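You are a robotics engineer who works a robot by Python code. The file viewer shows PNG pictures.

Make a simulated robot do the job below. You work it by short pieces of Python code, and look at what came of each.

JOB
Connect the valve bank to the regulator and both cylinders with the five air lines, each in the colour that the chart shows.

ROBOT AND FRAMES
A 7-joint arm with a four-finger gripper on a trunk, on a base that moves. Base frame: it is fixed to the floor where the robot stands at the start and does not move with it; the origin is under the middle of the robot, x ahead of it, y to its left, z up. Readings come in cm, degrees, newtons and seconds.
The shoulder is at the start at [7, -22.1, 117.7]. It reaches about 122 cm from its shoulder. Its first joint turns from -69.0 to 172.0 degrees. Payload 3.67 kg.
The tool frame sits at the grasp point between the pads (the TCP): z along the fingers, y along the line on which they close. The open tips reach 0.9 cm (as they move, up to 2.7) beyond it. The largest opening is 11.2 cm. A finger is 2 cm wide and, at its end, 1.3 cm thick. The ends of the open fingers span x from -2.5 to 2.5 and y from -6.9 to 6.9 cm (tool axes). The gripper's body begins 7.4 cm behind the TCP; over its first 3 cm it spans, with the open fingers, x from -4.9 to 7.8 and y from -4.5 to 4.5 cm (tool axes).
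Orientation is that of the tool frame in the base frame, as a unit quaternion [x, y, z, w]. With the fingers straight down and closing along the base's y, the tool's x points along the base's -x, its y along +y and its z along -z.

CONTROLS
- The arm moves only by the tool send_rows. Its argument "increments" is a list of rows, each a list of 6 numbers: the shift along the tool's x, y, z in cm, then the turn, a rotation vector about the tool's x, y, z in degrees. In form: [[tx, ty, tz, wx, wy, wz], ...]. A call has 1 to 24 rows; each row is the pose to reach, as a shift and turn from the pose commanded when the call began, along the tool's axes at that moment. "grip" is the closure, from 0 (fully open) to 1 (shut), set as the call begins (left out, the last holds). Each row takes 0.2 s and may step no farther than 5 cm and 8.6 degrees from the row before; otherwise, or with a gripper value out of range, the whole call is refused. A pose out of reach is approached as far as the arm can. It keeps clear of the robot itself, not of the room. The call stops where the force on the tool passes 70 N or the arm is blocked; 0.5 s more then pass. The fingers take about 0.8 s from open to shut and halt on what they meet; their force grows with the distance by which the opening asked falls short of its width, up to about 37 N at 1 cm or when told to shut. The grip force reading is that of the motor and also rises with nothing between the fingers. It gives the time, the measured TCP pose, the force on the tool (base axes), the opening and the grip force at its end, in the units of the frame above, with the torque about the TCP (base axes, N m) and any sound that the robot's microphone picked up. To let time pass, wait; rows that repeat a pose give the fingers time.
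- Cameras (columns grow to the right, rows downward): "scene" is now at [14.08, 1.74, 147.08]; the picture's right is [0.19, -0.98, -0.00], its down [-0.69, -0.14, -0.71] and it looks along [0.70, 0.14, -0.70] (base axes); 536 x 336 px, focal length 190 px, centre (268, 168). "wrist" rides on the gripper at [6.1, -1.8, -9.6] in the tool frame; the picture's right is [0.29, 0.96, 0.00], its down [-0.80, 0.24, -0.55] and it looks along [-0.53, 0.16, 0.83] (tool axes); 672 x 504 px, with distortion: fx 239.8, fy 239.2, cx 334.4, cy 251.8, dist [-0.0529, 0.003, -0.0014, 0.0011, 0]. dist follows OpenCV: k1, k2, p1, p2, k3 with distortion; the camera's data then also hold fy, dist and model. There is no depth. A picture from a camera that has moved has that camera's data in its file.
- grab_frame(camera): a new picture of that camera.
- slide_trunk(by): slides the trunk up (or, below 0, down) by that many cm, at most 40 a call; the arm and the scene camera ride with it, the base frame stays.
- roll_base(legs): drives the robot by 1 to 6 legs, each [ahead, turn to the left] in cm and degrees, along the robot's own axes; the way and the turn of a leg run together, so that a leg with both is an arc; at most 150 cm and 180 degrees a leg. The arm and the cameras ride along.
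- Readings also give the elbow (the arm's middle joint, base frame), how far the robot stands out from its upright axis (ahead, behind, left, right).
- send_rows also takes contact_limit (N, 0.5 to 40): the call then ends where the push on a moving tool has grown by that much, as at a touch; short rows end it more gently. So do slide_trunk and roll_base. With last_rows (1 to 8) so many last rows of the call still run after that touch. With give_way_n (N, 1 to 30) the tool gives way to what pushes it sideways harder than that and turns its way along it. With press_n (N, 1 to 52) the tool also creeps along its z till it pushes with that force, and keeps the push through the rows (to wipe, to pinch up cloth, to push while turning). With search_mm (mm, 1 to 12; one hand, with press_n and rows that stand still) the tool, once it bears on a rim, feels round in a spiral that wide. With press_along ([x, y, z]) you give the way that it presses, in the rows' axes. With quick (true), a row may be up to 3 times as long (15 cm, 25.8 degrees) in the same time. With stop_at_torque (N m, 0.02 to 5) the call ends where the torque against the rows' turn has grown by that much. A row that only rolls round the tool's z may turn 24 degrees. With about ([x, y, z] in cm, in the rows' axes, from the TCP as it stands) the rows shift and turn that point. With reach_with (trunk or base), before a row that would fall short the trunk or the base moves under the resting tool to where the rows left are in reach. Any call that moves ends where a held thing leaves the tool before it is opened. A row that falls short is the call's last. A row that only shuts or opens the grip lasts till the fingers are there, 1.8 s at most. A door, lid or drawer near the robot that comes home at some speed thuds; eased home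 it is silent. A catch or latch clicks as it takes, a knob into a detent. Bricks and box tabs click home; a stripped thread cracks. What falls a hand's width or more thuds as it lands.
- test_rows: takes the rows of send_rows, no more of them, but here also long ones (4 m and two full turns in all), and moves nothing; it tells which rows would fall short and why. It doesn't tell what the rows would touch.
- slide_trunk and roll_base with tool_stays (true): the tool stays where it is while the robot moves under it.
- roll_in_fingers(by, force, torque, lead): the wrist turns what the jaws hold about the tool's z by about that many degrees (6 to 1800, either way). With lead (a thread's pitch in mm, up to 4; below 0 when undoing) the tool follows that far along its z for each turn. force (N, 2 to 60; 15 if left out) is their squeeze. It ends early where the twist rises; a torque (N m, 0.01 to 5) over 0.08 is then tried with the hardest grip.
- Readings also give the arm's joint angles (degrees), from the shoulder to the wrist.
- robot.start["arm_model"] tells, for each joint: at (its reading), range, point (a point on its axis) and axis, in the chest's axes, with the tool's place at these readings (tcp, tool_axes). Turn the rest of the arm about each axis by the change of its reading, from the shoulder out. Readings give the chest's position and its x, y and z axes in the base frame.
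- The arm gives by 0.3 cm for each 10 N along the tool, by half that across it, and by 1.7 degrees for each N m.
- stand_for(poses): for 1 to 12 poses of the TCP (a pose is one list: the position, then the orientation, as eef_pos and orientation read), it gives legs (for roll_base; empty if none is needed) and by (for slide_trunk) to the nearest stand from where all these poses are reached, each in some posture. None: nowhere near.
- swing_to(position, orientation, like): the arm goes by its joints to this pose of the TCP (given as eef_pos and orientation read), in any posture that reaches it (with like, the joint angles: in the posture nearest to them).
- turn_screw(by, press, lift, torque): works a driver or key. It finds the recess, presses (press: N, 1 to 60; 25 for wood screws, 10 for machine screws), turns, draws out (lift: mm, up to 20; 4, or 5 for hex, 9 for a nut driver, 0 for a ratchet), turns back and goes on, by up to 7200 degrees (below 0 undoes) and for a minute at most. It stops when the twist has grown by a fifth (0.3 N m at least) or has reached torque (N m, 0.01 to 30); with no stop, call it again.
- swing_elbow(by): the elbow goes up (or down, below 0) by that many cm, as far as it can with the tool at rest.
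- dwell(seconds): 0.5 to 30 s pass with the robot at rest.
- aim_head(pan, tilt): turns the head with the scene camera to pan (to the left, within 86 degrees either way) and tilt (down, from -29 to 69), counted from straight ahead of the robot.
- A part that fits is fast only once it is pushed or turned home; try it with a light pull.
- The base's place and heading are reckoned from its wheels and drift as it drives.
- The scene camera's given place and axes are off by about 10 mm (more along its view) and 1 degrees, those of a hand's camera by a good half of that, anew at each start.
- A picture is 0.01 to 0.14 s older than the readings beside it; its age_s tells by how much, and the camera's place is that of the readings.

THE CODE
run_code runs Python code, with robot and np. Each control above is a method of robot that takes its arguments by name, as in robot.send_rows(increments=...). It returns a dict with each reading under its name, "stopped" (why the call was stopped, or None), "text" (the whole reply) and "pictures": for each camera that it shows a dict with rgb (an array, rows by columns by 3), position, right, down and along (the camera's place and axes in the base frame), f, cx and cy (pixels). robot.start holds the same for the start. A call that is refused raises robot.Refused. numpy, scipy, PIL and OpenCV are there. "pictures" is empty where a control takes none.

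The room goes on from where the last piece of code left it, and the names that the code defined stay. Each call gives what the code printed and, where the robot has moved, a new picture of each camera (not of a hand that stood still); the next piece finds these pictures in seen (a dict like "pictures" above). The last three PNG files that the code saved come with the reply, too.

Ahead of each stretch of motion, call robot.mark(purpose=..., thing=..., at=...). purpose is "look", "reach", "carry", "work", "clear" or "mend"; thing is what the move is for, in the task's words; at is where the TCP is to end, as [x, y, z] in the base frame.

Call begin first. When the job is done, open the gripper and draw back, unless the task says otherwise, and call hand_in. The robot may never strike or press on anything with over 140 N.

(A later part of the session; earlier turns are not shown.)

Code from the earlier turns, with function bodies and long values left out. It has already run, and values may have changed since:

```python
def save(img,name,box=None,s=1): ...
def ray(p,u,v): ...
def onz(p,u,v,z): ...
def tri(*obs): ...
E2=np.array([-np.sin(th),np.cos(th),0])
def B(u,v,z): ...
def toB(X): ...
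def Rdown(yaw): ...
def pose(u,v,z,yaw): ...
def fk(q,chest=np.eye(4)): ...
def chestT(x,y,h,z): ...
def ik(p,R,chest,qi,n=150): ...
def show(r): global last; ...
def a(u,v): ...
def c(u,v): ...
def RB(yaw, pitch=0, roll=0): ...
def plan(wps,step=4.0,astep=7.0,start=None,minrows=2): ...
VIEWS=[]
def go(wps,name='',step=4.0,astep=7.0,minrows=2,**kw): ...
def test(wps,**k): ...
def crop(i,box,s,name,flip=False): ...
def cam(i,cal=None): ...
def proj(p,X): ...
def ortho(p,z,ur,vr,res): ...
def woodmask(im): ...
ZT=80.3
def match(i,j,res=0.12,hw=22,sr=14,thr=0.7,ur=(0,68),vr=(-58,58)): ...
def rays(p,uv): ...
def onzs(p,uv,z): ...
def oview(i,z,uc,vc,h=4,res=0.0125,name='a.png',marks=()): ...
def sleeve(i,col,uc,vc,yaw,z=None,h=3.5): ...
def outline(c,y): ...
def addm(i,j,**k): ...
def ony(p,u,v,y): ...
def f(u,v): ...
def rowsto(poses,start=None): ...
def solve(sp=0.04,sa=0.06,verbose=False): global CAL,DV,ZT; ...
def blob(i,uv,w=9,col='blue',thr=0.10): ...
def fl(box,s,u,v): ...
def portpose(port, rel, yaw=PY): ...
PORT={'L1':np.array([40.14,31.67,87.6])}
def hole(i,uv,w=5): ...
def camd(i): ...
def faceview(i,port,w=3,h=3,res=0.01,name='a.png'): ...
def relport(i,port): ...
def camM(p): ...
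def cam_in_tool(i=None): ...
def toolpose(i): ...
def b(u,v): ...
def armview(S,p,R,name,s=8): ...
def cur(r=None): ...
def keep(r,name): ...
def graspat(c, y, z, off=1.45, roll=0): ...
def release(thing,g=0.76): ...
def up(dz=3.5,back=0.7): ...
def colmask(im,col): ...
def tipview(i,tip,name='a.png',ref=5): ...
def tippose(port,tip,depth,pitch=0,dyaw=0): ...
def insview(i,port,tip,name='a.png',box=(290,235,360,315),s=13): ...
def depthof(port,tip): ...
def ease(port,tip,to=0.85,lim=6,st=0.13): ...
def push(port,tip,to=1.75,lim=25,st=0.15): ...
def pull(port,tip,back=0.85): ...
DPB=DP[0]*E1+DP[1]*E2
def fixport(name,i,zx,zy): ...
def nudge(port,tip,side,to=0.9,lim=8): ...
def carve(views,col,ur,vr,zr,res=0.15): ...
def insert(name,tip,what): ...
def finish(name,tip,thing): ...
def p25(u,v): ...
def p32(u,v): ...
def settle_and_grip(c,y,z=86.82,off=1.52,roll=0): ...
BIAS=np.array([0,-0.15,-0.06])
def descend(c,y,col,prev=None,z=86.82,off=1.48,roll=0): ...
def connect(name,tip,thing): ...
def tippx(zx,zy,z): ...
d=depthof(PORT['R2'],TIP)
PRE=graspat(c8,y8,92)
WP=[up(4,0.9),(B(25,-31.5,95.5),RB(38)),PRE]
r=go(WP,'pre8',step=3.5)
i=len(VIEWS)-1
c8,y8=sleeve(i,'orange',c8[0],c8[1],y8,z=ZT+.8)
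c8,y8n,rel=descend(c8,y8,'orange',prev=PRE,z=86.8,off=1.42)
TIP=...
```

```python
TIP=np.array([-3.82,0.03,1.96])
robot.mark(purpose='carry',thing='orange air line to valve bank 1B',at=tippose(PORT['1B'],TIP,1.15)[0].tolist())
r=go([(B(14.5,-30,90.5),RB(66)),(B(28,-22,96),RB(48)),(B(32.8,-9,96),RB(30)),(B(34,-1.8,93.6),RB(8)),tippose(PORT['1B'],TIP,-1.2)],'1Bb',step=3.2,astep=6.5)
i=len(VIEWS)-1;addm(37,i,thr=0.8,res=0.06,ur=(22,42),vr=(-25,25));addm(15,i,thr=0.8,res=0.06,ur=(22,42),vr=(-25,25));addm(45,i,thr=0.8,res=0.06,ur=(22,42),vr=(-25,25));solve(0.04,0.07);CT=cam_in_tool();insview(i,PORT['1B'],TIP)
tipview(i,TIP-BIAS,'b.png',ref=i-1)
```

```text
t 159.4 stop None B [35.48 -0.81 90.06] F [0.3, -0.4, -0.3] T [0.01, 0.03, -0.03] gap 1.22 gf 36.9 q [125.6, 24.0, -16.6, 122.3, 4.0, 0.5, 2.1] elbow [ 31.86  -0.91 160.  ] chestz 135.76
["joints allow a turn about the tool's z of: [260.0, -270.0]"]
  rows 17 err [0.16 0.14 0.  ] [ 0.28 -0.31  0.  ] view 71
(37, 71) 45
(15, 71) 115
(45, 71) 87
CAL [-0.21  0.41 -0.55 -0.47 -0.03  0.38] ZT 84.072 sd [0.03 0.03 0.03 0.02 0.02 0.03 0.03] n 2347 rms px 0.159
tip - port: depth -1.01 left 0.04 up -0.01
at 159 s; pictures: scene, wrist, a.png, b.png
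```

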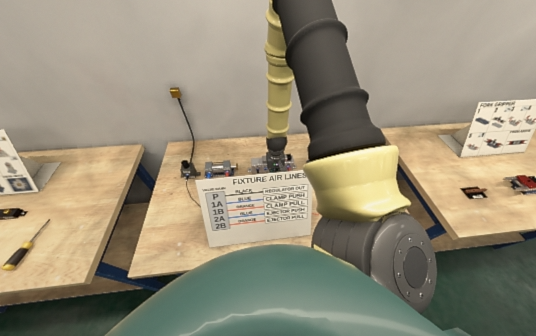

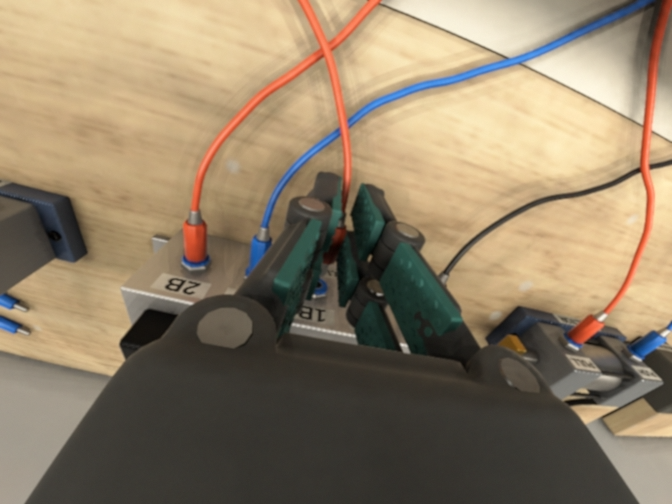

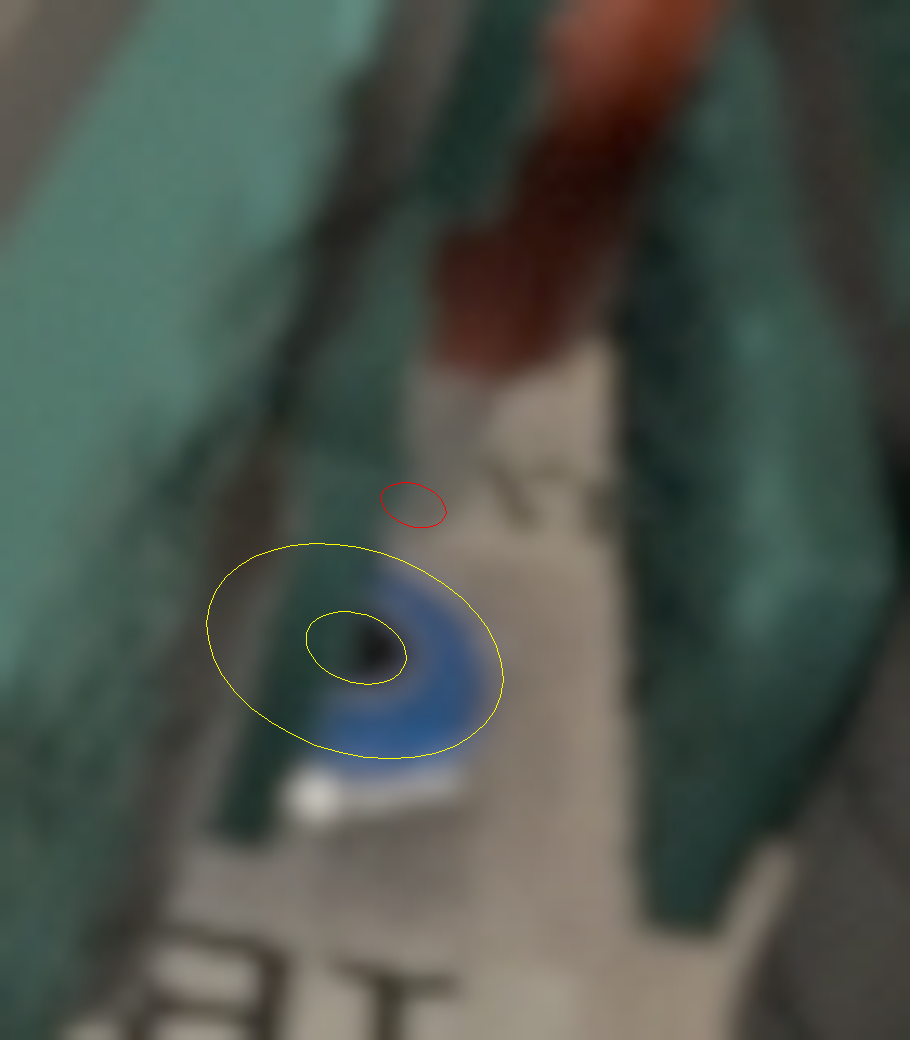

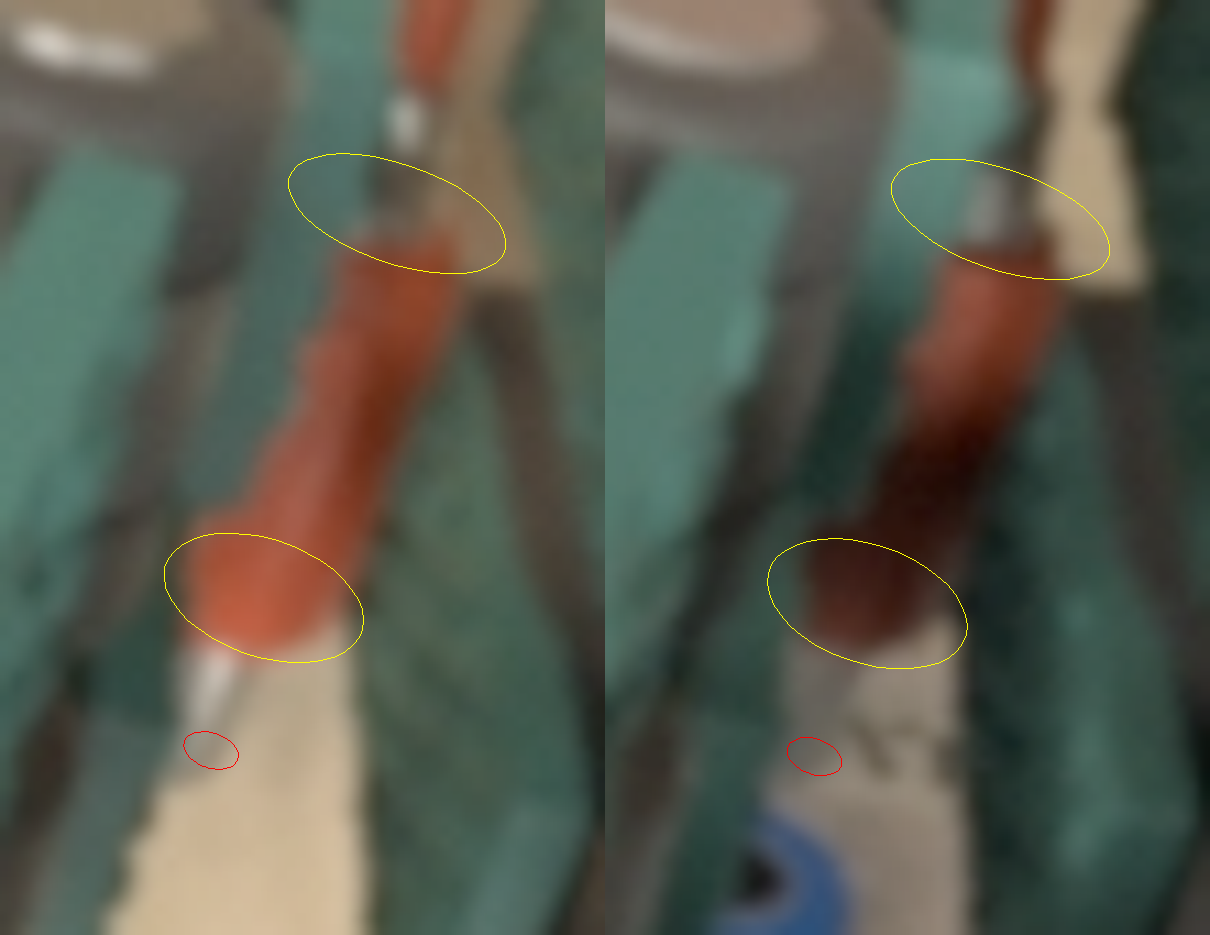

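```python
def connect(name,tip,thing):
    port=PORT[name];robot.mark(purpose='work',thing='push '+thing,at=tippose(port,tip,1.15)[0].tolist())
    r=ease(port,tip,st=0.16,lim=11,to=1.8)
    d=depthof(port,tip);F=np.array(r['wrist_force']);lat=np.hypot(F@E2,F[2])
    if 'snap' in r['text']:
        Fa=-(F@DPB);F=pull(port,tip,back=max(Fa,0)*0.045+0.3)
        if F>2.5 and depthof(port,tip)>0.9:
            i=release(thing);crop(i,(285,200,385,330),5,'b.png',True);return True
        return False
    if d<0.22 and lat<1.8: print('on the rim?');return False
    if not r['stopped']: print('no stop');return False
    return finish(name,tip,thing)
print(connect('1B',TIP,'orange air line in 1B'))
```

```text
t 163.5 stop stopped in row 18: the force on the tool changed by as much as was asked; the commanded pose now lies on the row's line, as far along as the tool got B [37.45 -0.86 90.01] F [0.6, 0.9, 1.8] T [0.02, -0.07, 0.03] gap 1.22 gf 37.0 q [125.5, 24.3, -16.7, 119.7, 3.7, -2.5, 1.9] elbow [ 31.87  -1.14 160.09] chestz 135.76
["joints allow a turn about the tool's z of: [240.0, -250.0]", "stopped in row 18: the force on the tool changed by as much as was asked; the commanded pose now lies on the row's line, as far along as the tool got"]
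tip - port: depth 0.84 left 0.06 up 0.00
t 165.1 stop None B [37.73 -0.92 90.09] F [-11.8, -3.2, -2.0] T [-0.1, 0.32, 0.03] gap 1.22 gf 36.7 q [125.3, 24.2, -16.7, 118.9, 3.7, -3.6, 1.9] elbow [ 31.79  -1.14 159.89] chestz 135.76
["joints allow a turn about the tool's z of: [240.0, -250.0]", 'heard: snap']
tip - port: depth 1.29 left 0.09 up -0.01
t 166.0 stop None B [37.77 -0.92 90.03] F [6.6, 2.0, -5.0] T [-0.05, -0.02, -0.03] gap 1.22 gf 36.9 q [125.5, 24.1, -16.8, 119.7, 3.8, -1.9, 1.9] elbow [ 31.7   -1.13 160.09] chestz 135.64
["joints allow a turn about the tool's z of: [240.0, -250.0]"]
pull 6.9 N depth 1.33
t 167.4 stop None B [37.86 -0.92 90.04] F [1.0, -0.1, -0.8] T [-0.02, 0.05, 0.03] gap 2.69 gf 0.1 q [125.4, 24.3, -16.7, 119.4, 3.7, -2.3, 1.8] elbow [ 31.77  -1.24 160.01] chestz 135.7
['mean force: [-0.27, 0.04, 0.87]', "joints allow a turn about the tool's z of: [240.0, -250.0]"]
True
at 167 s; pictures: scene, wrist, a.png, b.png
```

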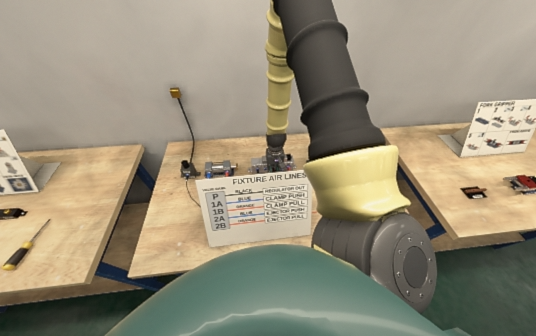

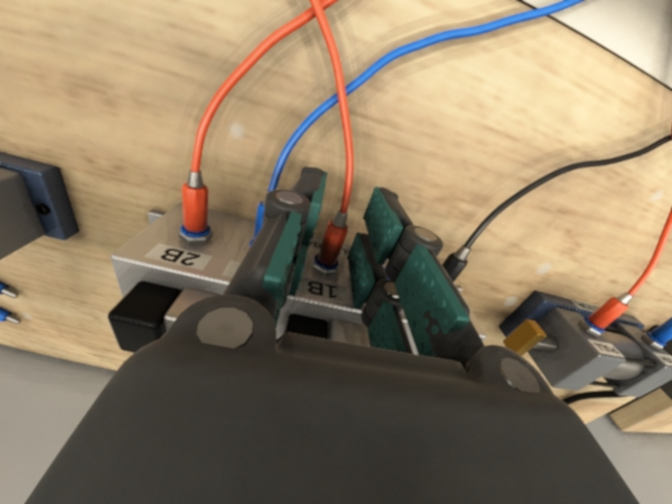

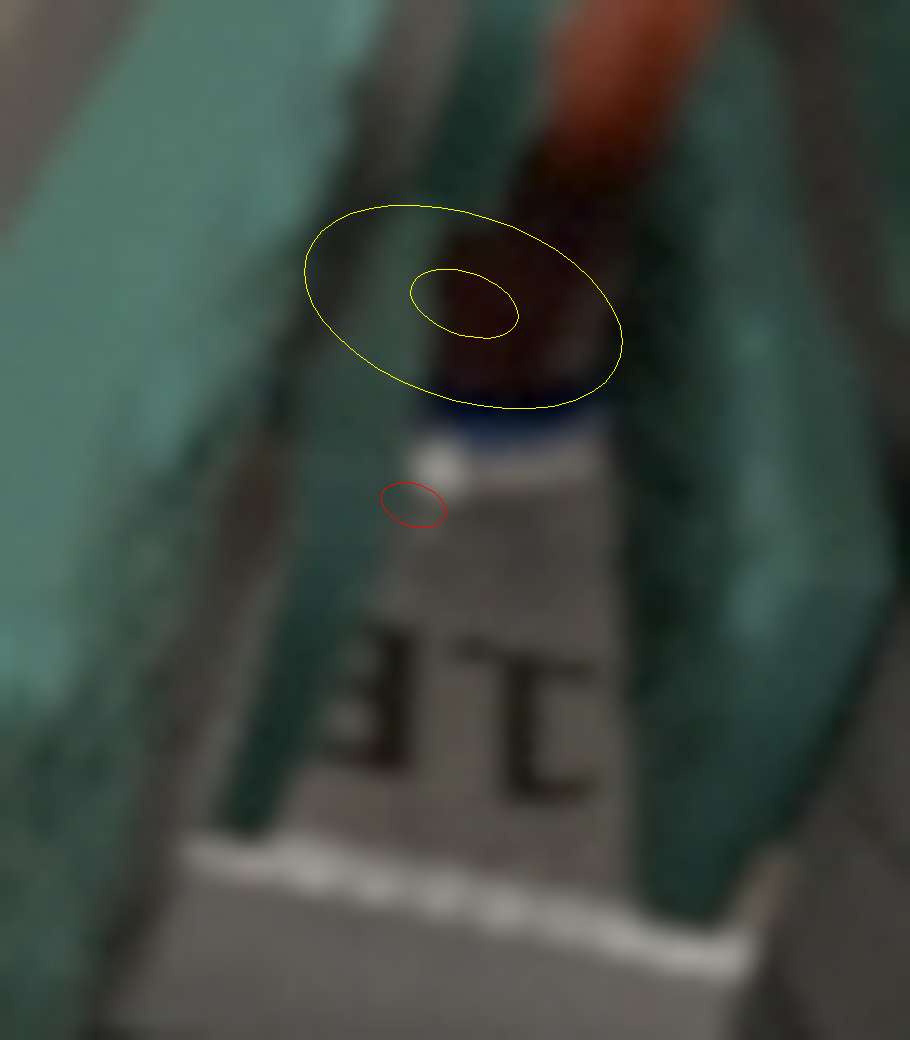

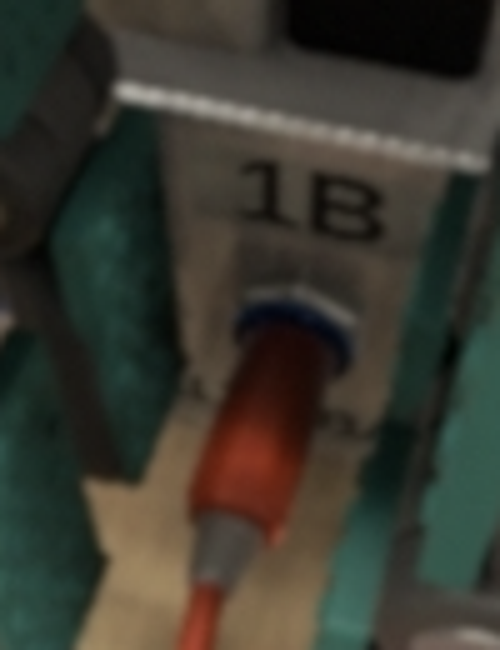

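```python
for i,uv in ((42,(291,325)),(49,(66,306)),(49,(66,330))): print(i,toB(onz(camd(i),*uv,ZT+.75)))
c9=np.array([56.3,-31.7]);y9=70
PRE=graspat(c9,y9,92)
WP=[up(5,0.7),(B(39,-6,100.5),RB(12)),(B(51,-26,100),RB(52)),PRE]
test(WP+[graspat(c9,y9,86.8)])
robot.mark(purpose='reach',thing='rear blue air line, near plug',at=graspat(c9,y9,86.8)[0].tolist())
r=go(WP,'pre9',step=4)
i=len(VIEWS)-1
c9,y9=sleeve(i,'blue',c9[0],c9[1],y9,z=ZT+.8)
oview(i,ZT+.8,c9[0],c9[1],7,0.016,marks=outline(c9,y9))
```

```text
42 [ 56.32 -31.33  84.82]
49 [ 56.67 -31.83  84.82]
49 [ 61.37 -33.35  84.82]
15 every row is in reach
t 170.5 stop None B [ 55.71 -34.06  91.87] F [0.6, -0.4, -0.4] T [0.02, -0.06, -0.02] gap 2.69 gf 0.1 q [145.2, 58.8, -30.4, 90.2, -37.9, -31.6, -62.1] elbow [ 26.64 -33.75 154.65] chestz 135.8
["joints allow a turn about the tool's z of: [310.0, -120.0]"]
  rows 13 err [ 0.19 -0.99 -0.13] [-0.41 -0.23  0.4 ] view 76
sleeve [ 56.55 -31.67] yaw 71.1 len 2.89 wid 1.28
at 170 s; pictures: scene, wrist, a.png
```

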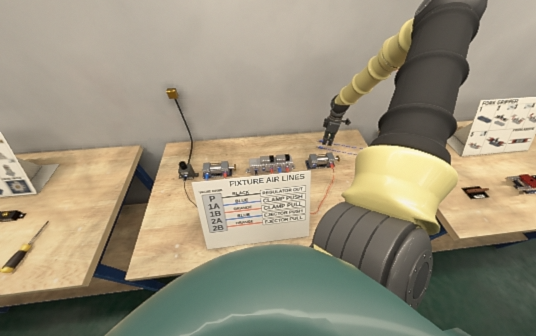

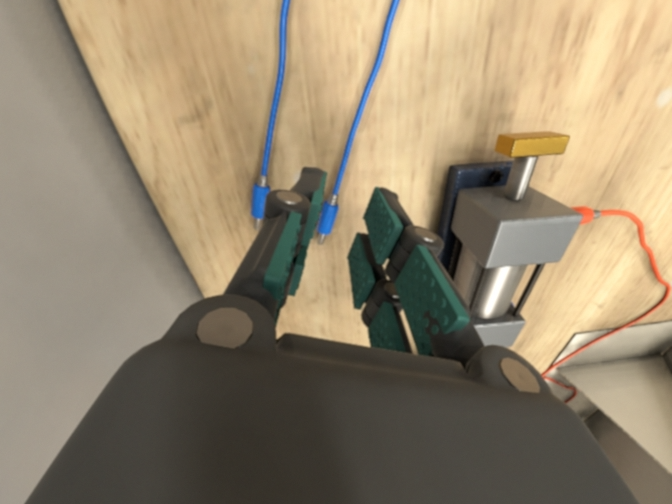

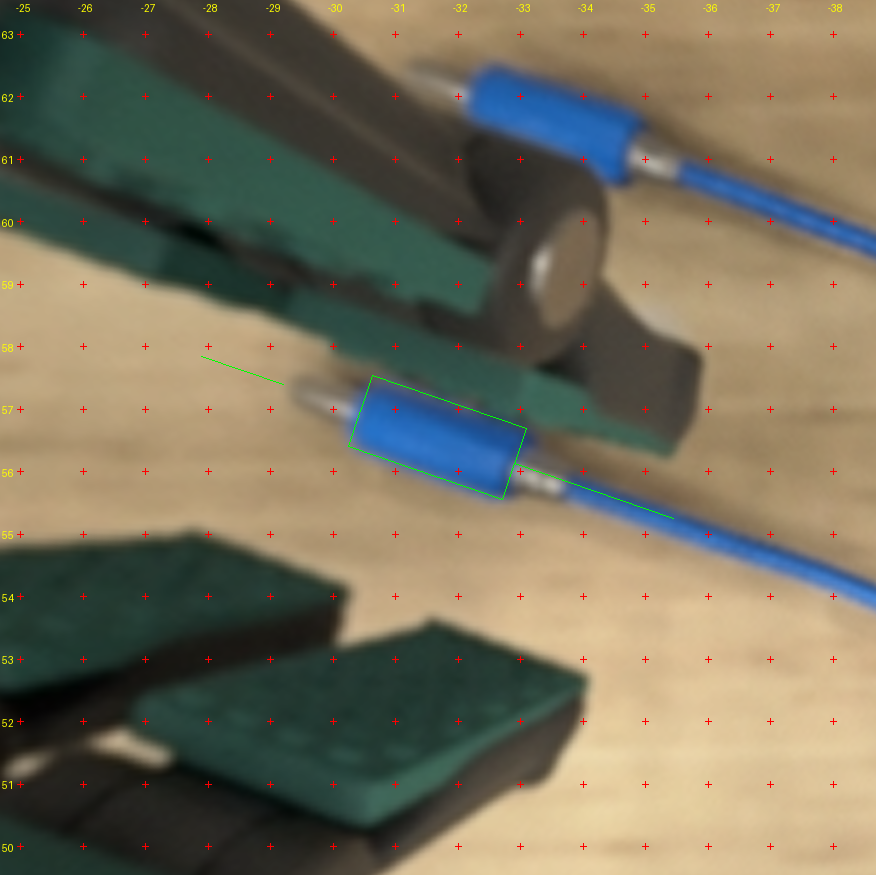

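```python
c9=np.array([56.5,-31.68]);y9=70
p,R=graspat(c9,y9,86.85,1.48);p0,R0=cur();p0=0.3*p0+0.7*PRE[0]
rows,_,_=plan([(p+[0,0,2.2],R),(p,R)],1.2,7,start=(p0,R0))
r=show(robot.send_rows(increments=rows.round(3).tolist(),contact_limit=4));i=keep(r,'g')
c9,y9n=sleeve(i,'blue',c9[0],c9[1],y9,z=ZT+.85)
rel=relport(i,np.r_[c9,ZT+.6]);print('TCP',toB(cur()[0]),'sleeve in tool',rel)
oview(i,ZT+.85,c9[0],c9[1],4,name='b.png',marks=outline(c9,y9n))
if abs(rel[1])<0.6 and abs(y9n-y9)<7: TIP=settle_and_grip(c9,y9,z=86.8,off=1.48);print(TIP)
```

```text
t 173.1 stop None B [ 55.63 -33.19  87.3 ] F [-0.5, 0.3, 0.6] T [-0.02, -0.02, -0.02] gap 2.69 gf 0.2 q [137.4, 60.2, -25.3, 88.8, -39.1, -27.8, -60.4] elbow [ 28.49 -32.82 151.44] chestz 135.8
["joints allow a turn about the tool's z of: [310.0, -130.0]"]
sleeve [ 56.42 -31.65] yaw 72.7 len 2.81 wid 1.12
TCP [ 55.56 -33.18  87.18] sleeve in tool [-1.73 -0.27  2.51]
off by [-0.26 -0.28  0.38]
t 174.9 stop stopped in row 2: the force on the tool changed by as much as was asked; the commanded pose now lies on the row's line, as far along as the tool got B [ 56.01 -33.3   86.86] F [0.3, -0.2, -0.5] T [0.01, 0.03, -0.02] gap 2.69 gf 0.1 q [136.6, 60.4, -24.6, 88.3, -39.2, -27.9, -60.4] elbow [ 29.11 -32.76 151.02] chestz 135.93
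["joints allow a turn about the tool's z of: [310.0, -130.0]", "stopped in row 2: the force on the tool changed by as much as was asked; the commanded pose now lies on the row's line, as far along as the tool got"]
t 175.4 stop None B [ 56.05 -33.35  86.85] F [0.8, 0.3, 0.3] T [-0.01, -0.03, 0.03] gap 1.22 gf 37.1 q [136.6, 60.5, -24.5, 88.2, -39.1, -28.0, -60.4] elbow [ 28.52 -32.92 151.08] chestz 135.93
['mean force: [0.38, -0.25, -0.03]', "joints allow a turn about the tool's z of: [310.0, -130.0]"]
TCP [ 55.98 -33.15  86.79] sleeve [-1.56  0.12  2.12]
[-3.99  0.19  2.12]
at 175 s; pictures: scene, wrist, b.png, a.png
```

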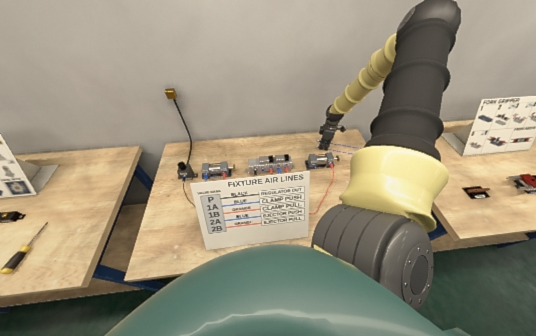

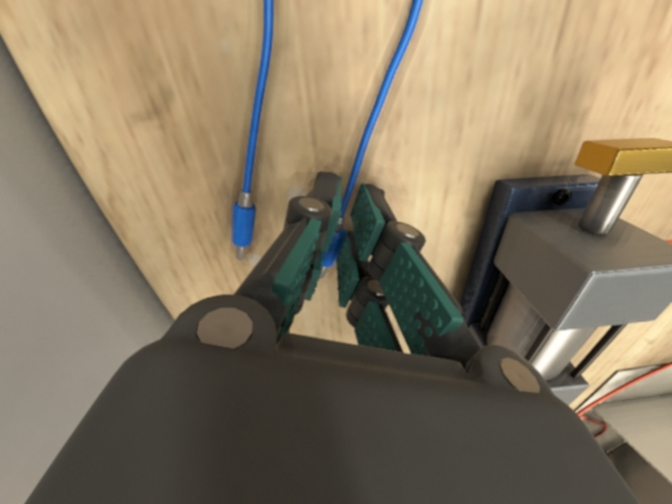

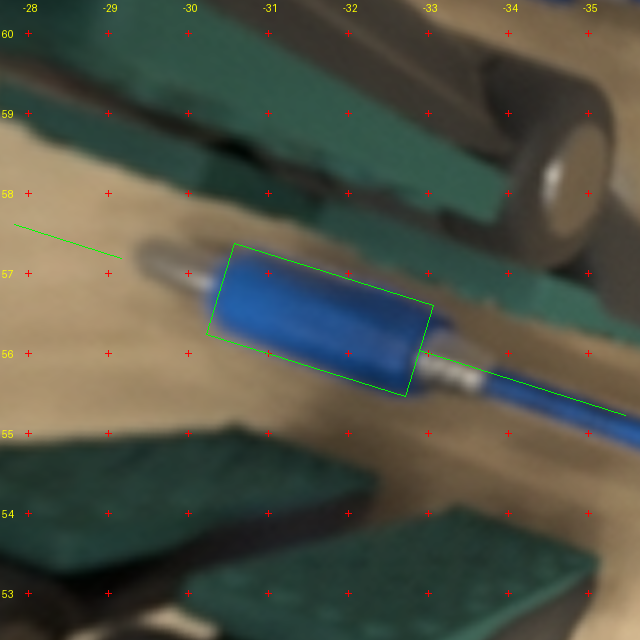

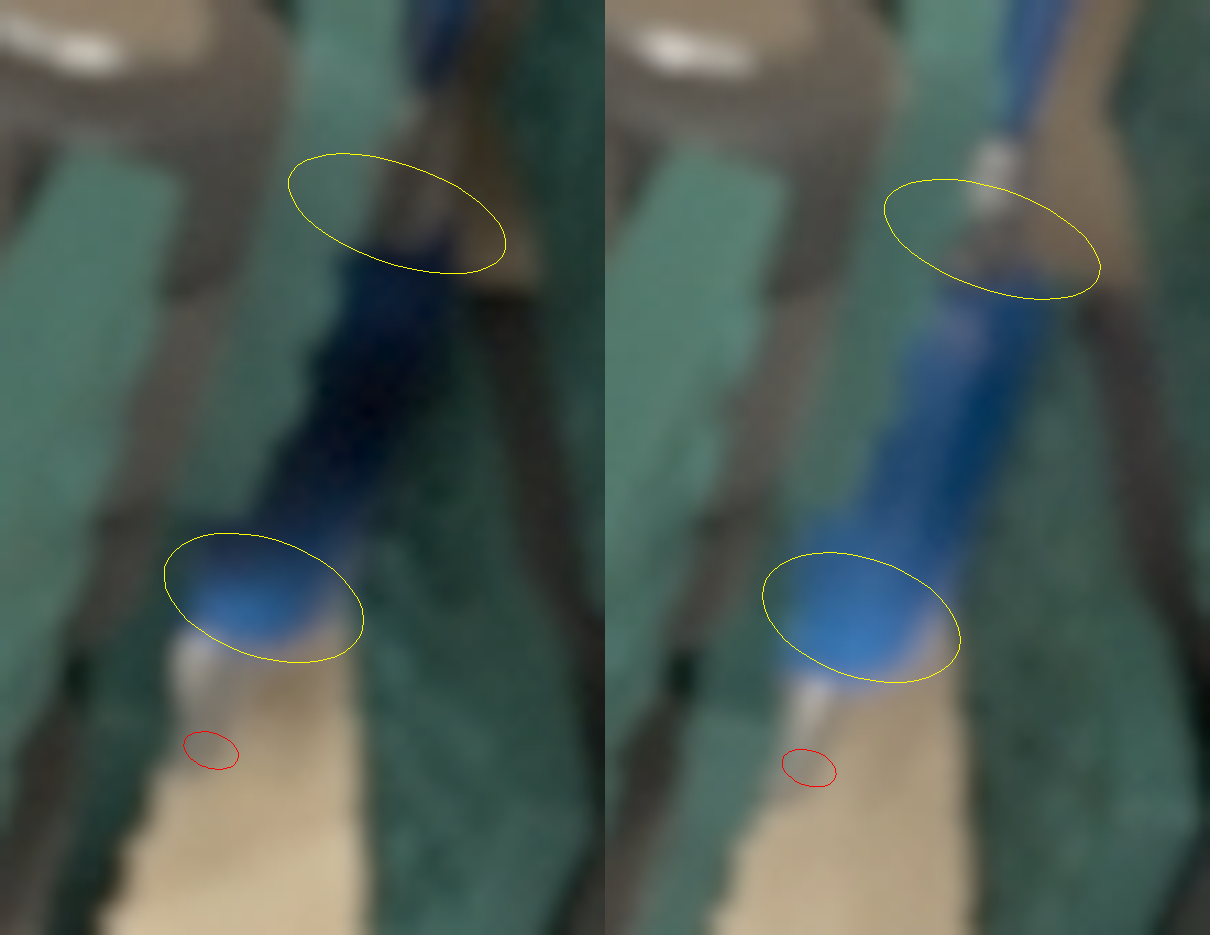

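```python
TIP=np.array([-4.11,0.02,2.01])
robot.mark(purpose='carry',thing='blue air line to valve bank 1A',at=tippose(PORT['1A'],TIP,1.15)[0].tolist())
r=go([(B(56,-31,92),RB(70)),(B(51,-20,99),RB(62)),(B(39,-14,100),RB(48)),(B(33.8,-5,97.5),RB(28)),(B(34,2.2,93.8),RB(7)),tippose(PORT['1A'],TIP,-1.2)],'1Ab',step=3.2,astep=6.5)
i=len(VIEWS)-1;addm(37,i,thr=0.8,res=0.06,ur=(22,42),vr=(-25,25));addm(15,i,thr=0.8,res=0.06,ur=(22,42),vr=(-25,25));addm(71,i,thr=0.8,res=0.06,ur=(22,42),vr=(-25,25));solve(0.04,0.07);CT=cam_in_tool();insview(i,PORT['1A'],TIP)
tipview(i,TIP-BIAS,'b.png',ref=i-1)
```

```text
t 180.6 stop None B [34.72  2.98 90.  ] F [0.4, 0.2, 0.5] T [-0.01, -0.01, 0.02] gap 1.22 gf 36.2 q [124.5, 20.4, -13.7, 122.4, 7.9, 0.5, 2.3] elbow [ 31.51   2.72 160.14] chestz 135.67
["joints allow a turn about the tool's z of: [260.0, -280.0]"]
  rows 20 err [-0.17 -0.17 -0.11] [ 0.28 -0.31 -0.36] view 80
(37, 80) 34
(15, 80) 62
(71, 80) 66
CAL [-0.21  0.41 -0.55 -0.47 -0.02  0.38] ZT 84.073 sd [0.03 0.03 0.03 0.02 0.02 0.03 0.03] n 2509 rms px 0.164
tip - port: depth -1.39 left -0.18 up -0.19
at 181 s; pictures: scene, wrist, a.png, b.png
```

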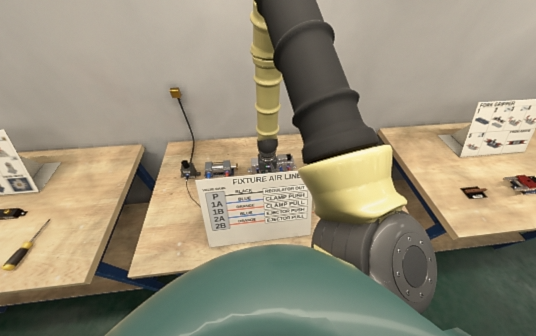

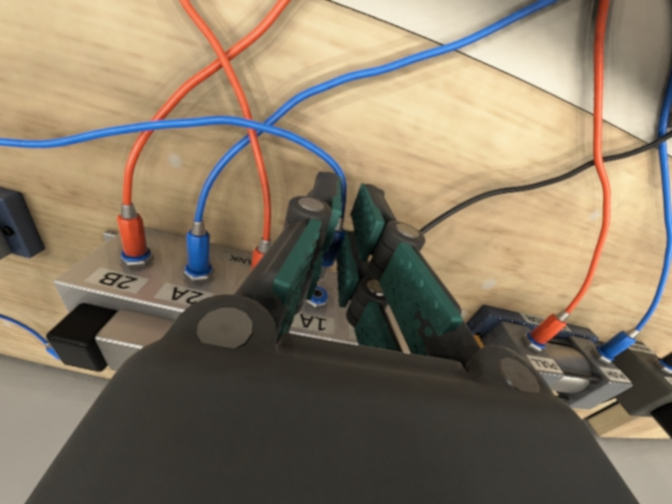

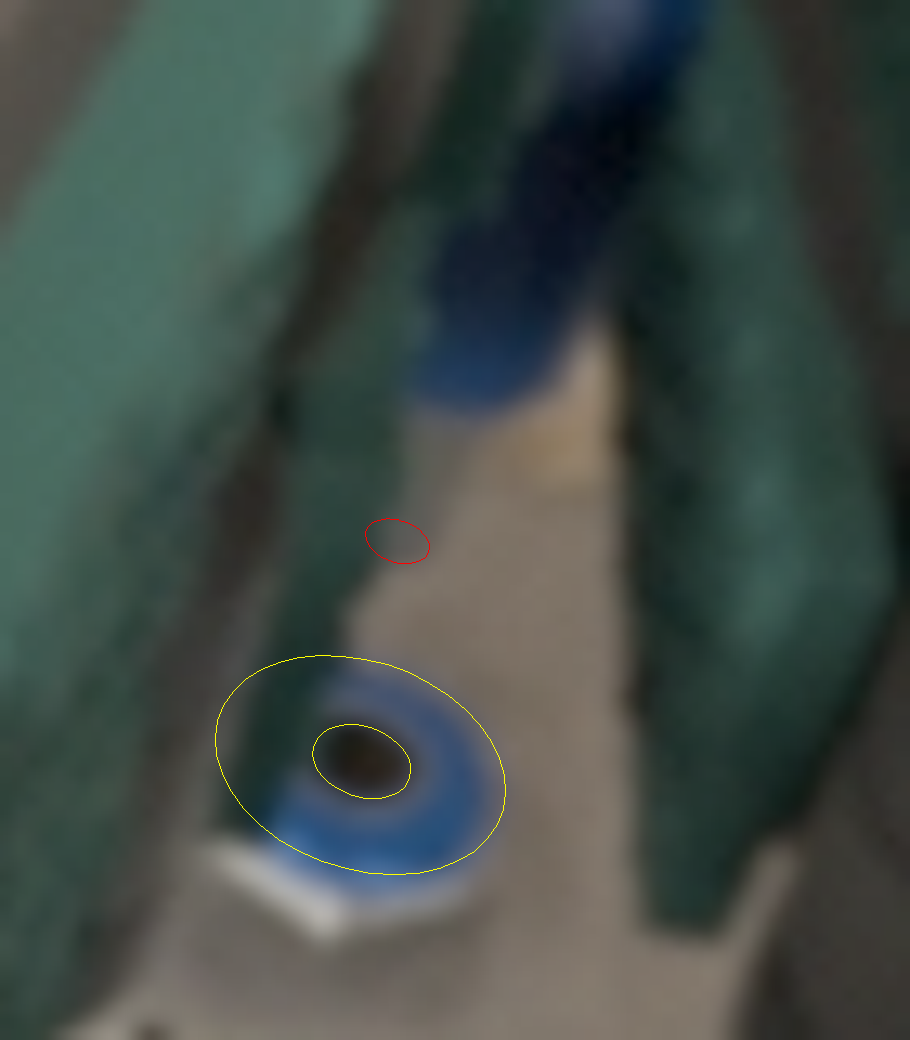

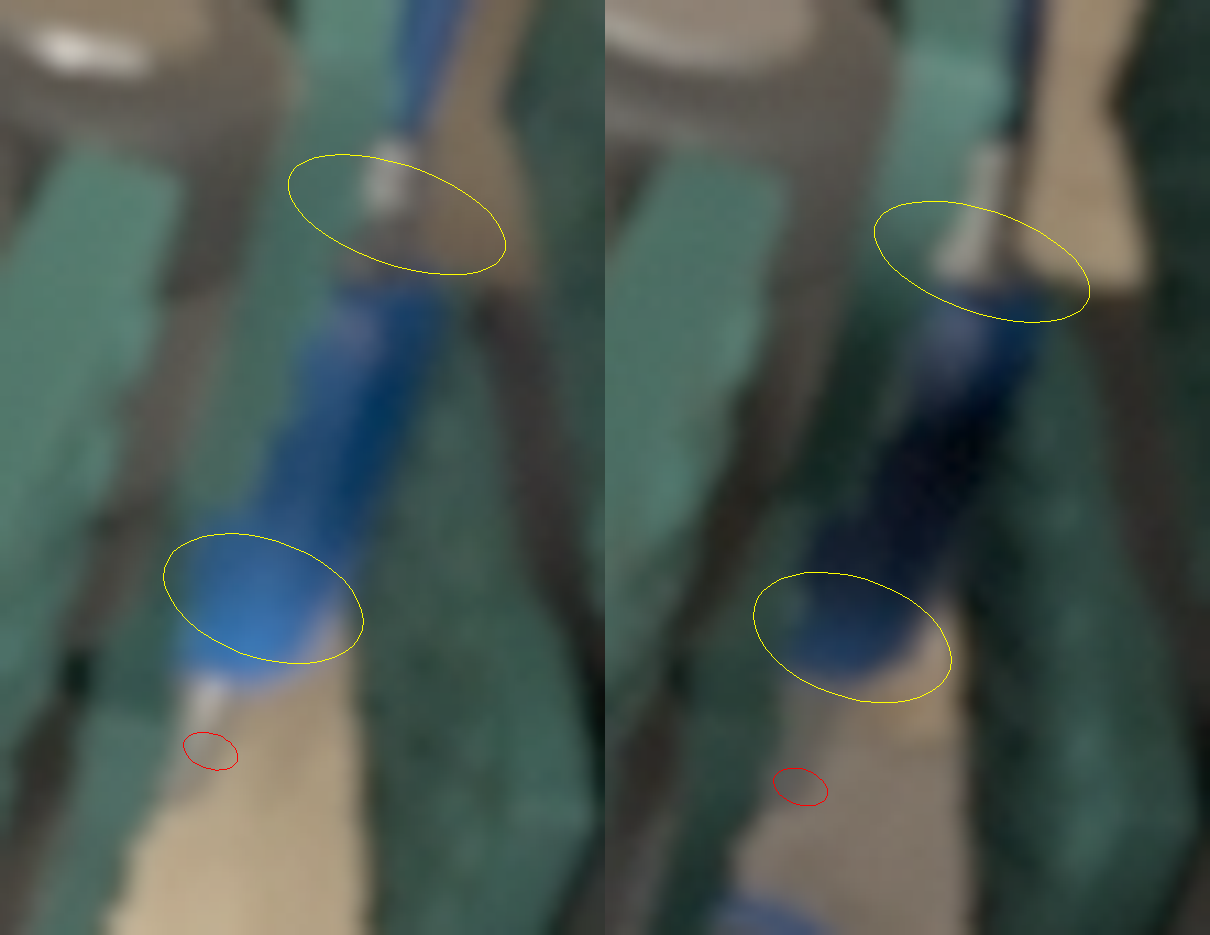

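```python
def connect(name,tip,thing):
    port=PORT[name];robot.mark(purpose='work',thing='push '+thing,at=tippose(port,tip,1.15)[0].tolist())
    r=ease(port,tip,st=0.17,lim=11,to=1.8)
    d=depthof(port,tip);F=np.array(r['wrist_force']);lat=np.hypot(F@E2,F[2])
    if 'snap' in r['text']:
        Fa=-(F@DPB);F=pull(port,tip,back=max(Fa,0)*0.045+0.3)
        if F>2.5 and depthof(port,tip)>0.9:
            i=release(thing);crop(i,(285,200,385,330),5,'b.png',True);return True
        return False
    if d<0.22 and lat<1.8: print('on the rim?');return False
    if not r['stopped']: print('no stop');return False
    return finish(name,tip,thing)
print(connect('1A',TIP,'blue air line in 1A'))
```

```text
t 184.7 stop stopped in row 17: the force on the tool changed by as much as was asked; the commanded pose now lies on the row's line, as far along as the tool got B [37.13  3.17 90.18] F [-1.1, -0.5, -0.6] T [-0.04, 0.04, 0.02] gap 1.22 gf 36.5 q [124.5, 20.4, -14.1, 119.6, 7.8, -2.7, 2.2] elbow [ 31.51   2.72 160.14] chestz 135.75
["joints allow a turn about the tool's z of: [240.0, -260.0]", "stopped in row 17: the force on the tool changed by as much as was asked; the commanded pose now lies on the row's line, as far along as the tool got"]
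tip - port: depth 0.76 left 0.05 up 0.12
t 186.8 stop None B [37.35  3.19 90.24] F [-13.0, -1.2, 0.2] T [-0.04, 0.26, 0.09] gap 1.22 gf 36.7 q [124.4, 20.6, -14.2, 118.7, 7.8, -3.9, 2.2] elbow [ 30.94   2.35 159.8 ] chestz 135.66
["joints allow a turn about the tool's z of: [230.0, -250.0]", 'heard: snap']
tip - port: depth 1.35 left 0.01 up 0.07
t 187.7 stop None B [37.29  3.02 90.27] F [8.3, 4.3, 0.8] T [0.08, -0.17, 0.08] gap 1.22 gf 36.8 q [124.5, 20.4, -14.2, 119.5, 7.9, -2.1, 2.3] elbow [ 31.18   2.46 160.04] chestz 135.68
["joints allow a turn about the tool's z of: [240.0, -260.0]"]
pull 9.2 N depth 1.22
t 189.2 stop None B [37.36  3.08 90.06] F [0.0, -0.7, -0.4] T [-0.02, 0.02, -0.01] gap 2.69 gf 0.0 q [124.5, 20.6, -14.1, 119.3, 7.8, -2.2, 2.2] elbow [ 31.38   2.49 160.12] chestz 135.74
['mean force: [0.85, 0.4, -0.14]', "joints allow a turn about the tool's z of: [240.0, -260.0]"]
True
at 189 s; pictures: scene, wrist, a.png, b.png
```

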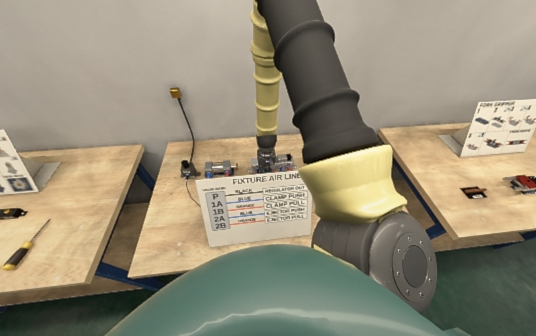

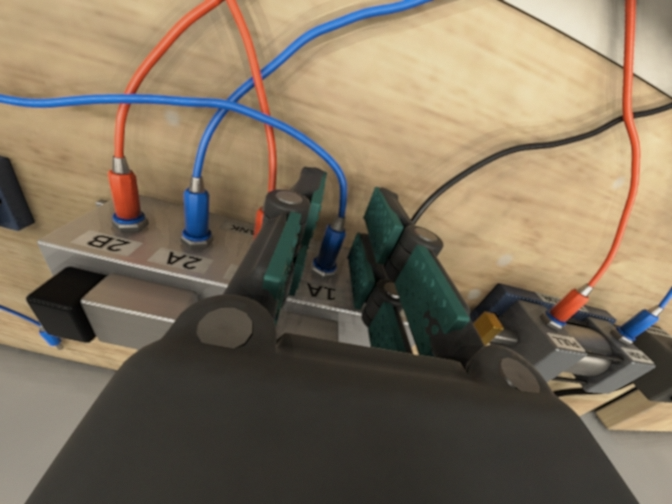

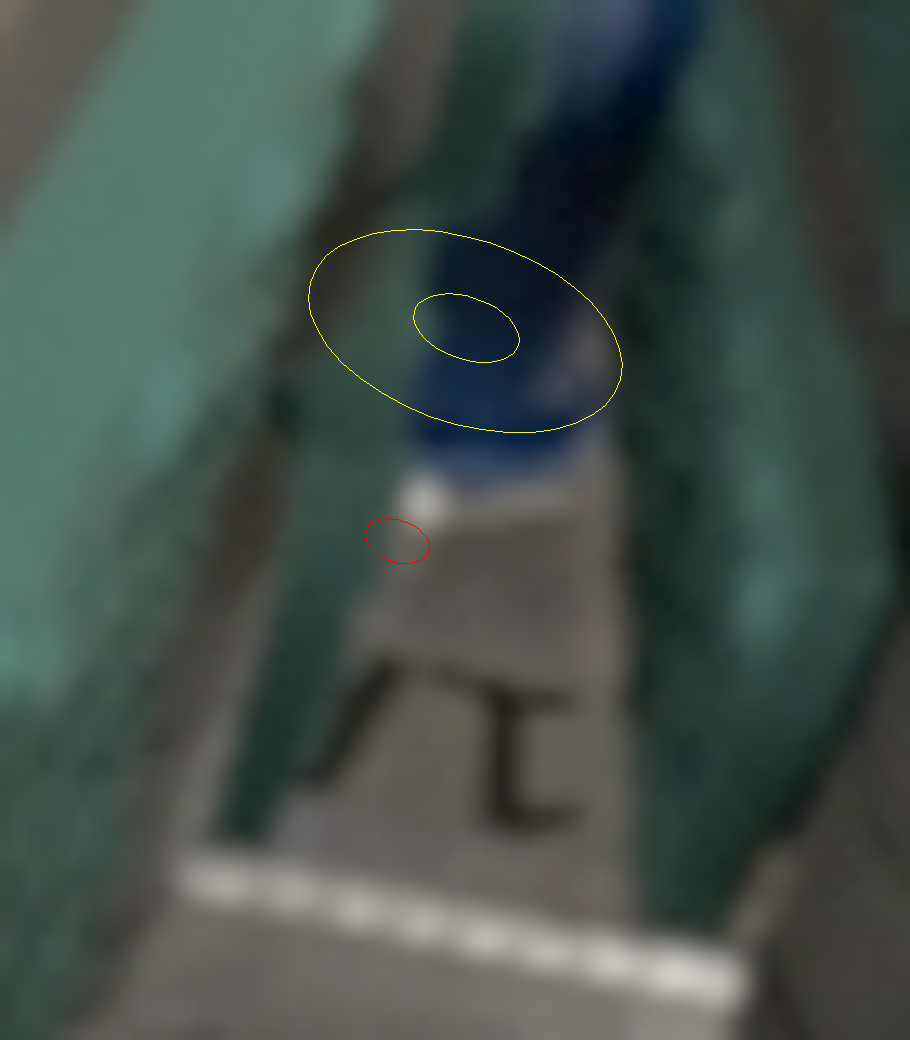

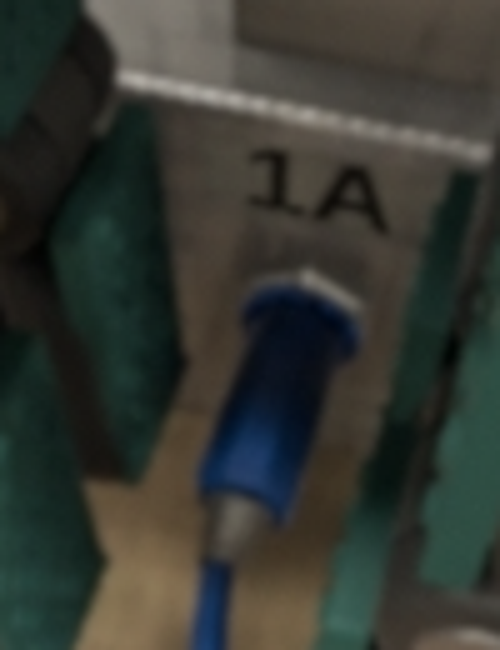

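```python
i=len(VIEWS)-1
for uv in ((50,339),(40,324),(20,315),(1,307),(59,347)): print(toB(onz(camd(i),*uv,ZT+.6)))
oview(i,ZT+.6,57,-34,10,0.025);crop(i,(0,280,110,370),9,'b.png',True)
```

```text
[ 64.54 -24.73  84.67]
[ 61.6  -24.81  84.67]
[ 60.75 -26.77  84.67]
[ 60.11 -28.66  84.67]
[ 66.04 -24.15  84.67]
at 189 s; pictures: a.png, b.png
```

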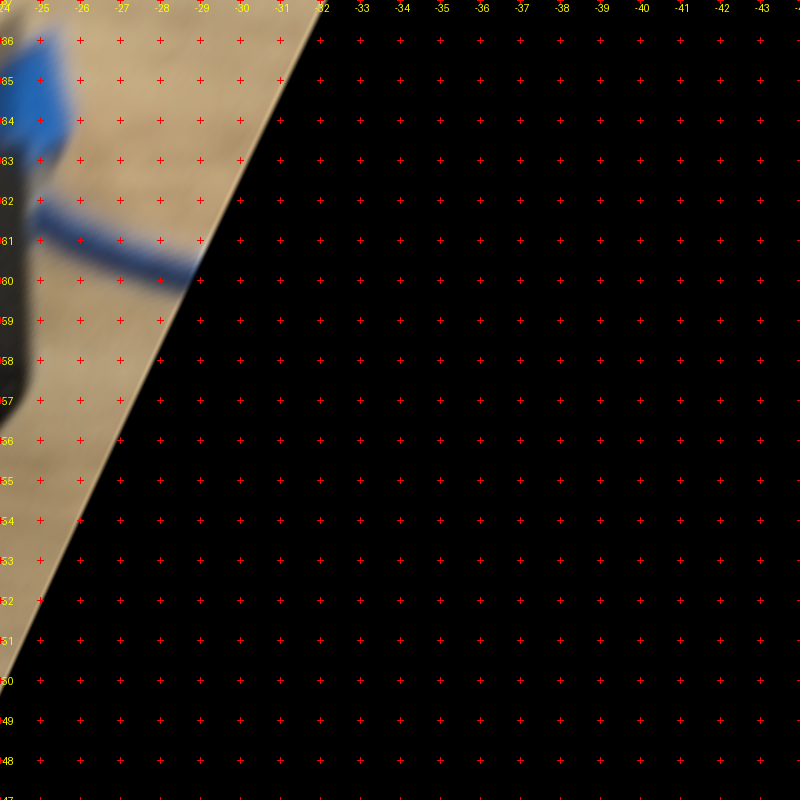

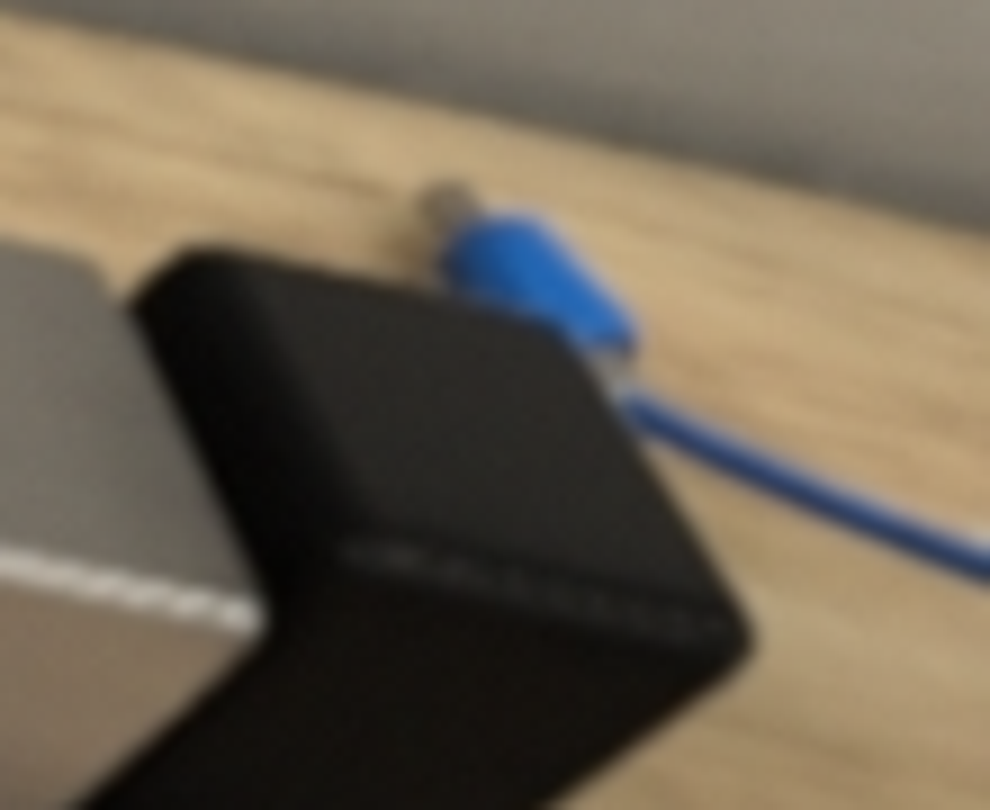

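```python
robot.mark(purpose='reach',thing='rear blue air line, free plug',at=B(62,-25,86.8).tolist())
PRE=(B(56,-24.5,100),RB(14))
r=go([up(5,0.7),(B(39,-2,101),RB(4)),(B(48,-16,102),RB(10)),PRE],'pre10',step=4)
i=len(VIEWS)-1
oview(i,ZT+.6,55,-28,16,0.035)
```

```text
t 192.2 stop None B [ 55.77 -24.4  100.14] F [0.8, 1.2, 0.4] T [0.03, 0.01, -0.03] gap 2.69 gf 0.1 q [139.4, 41.3, -32.7, 95.4, -8.7, -30.0, -20.7] elbow [ 29.14 -20.03 162.35] chestz 135.79
["joints allow a turn about the tool's z of: [250.0, -190.0]"]
  rows 12 err [-0.25  0.03  0.14] [-0.12  0.44  0.3 ] view 85
at 192 s; pictures: scene, wrist, a.png
```

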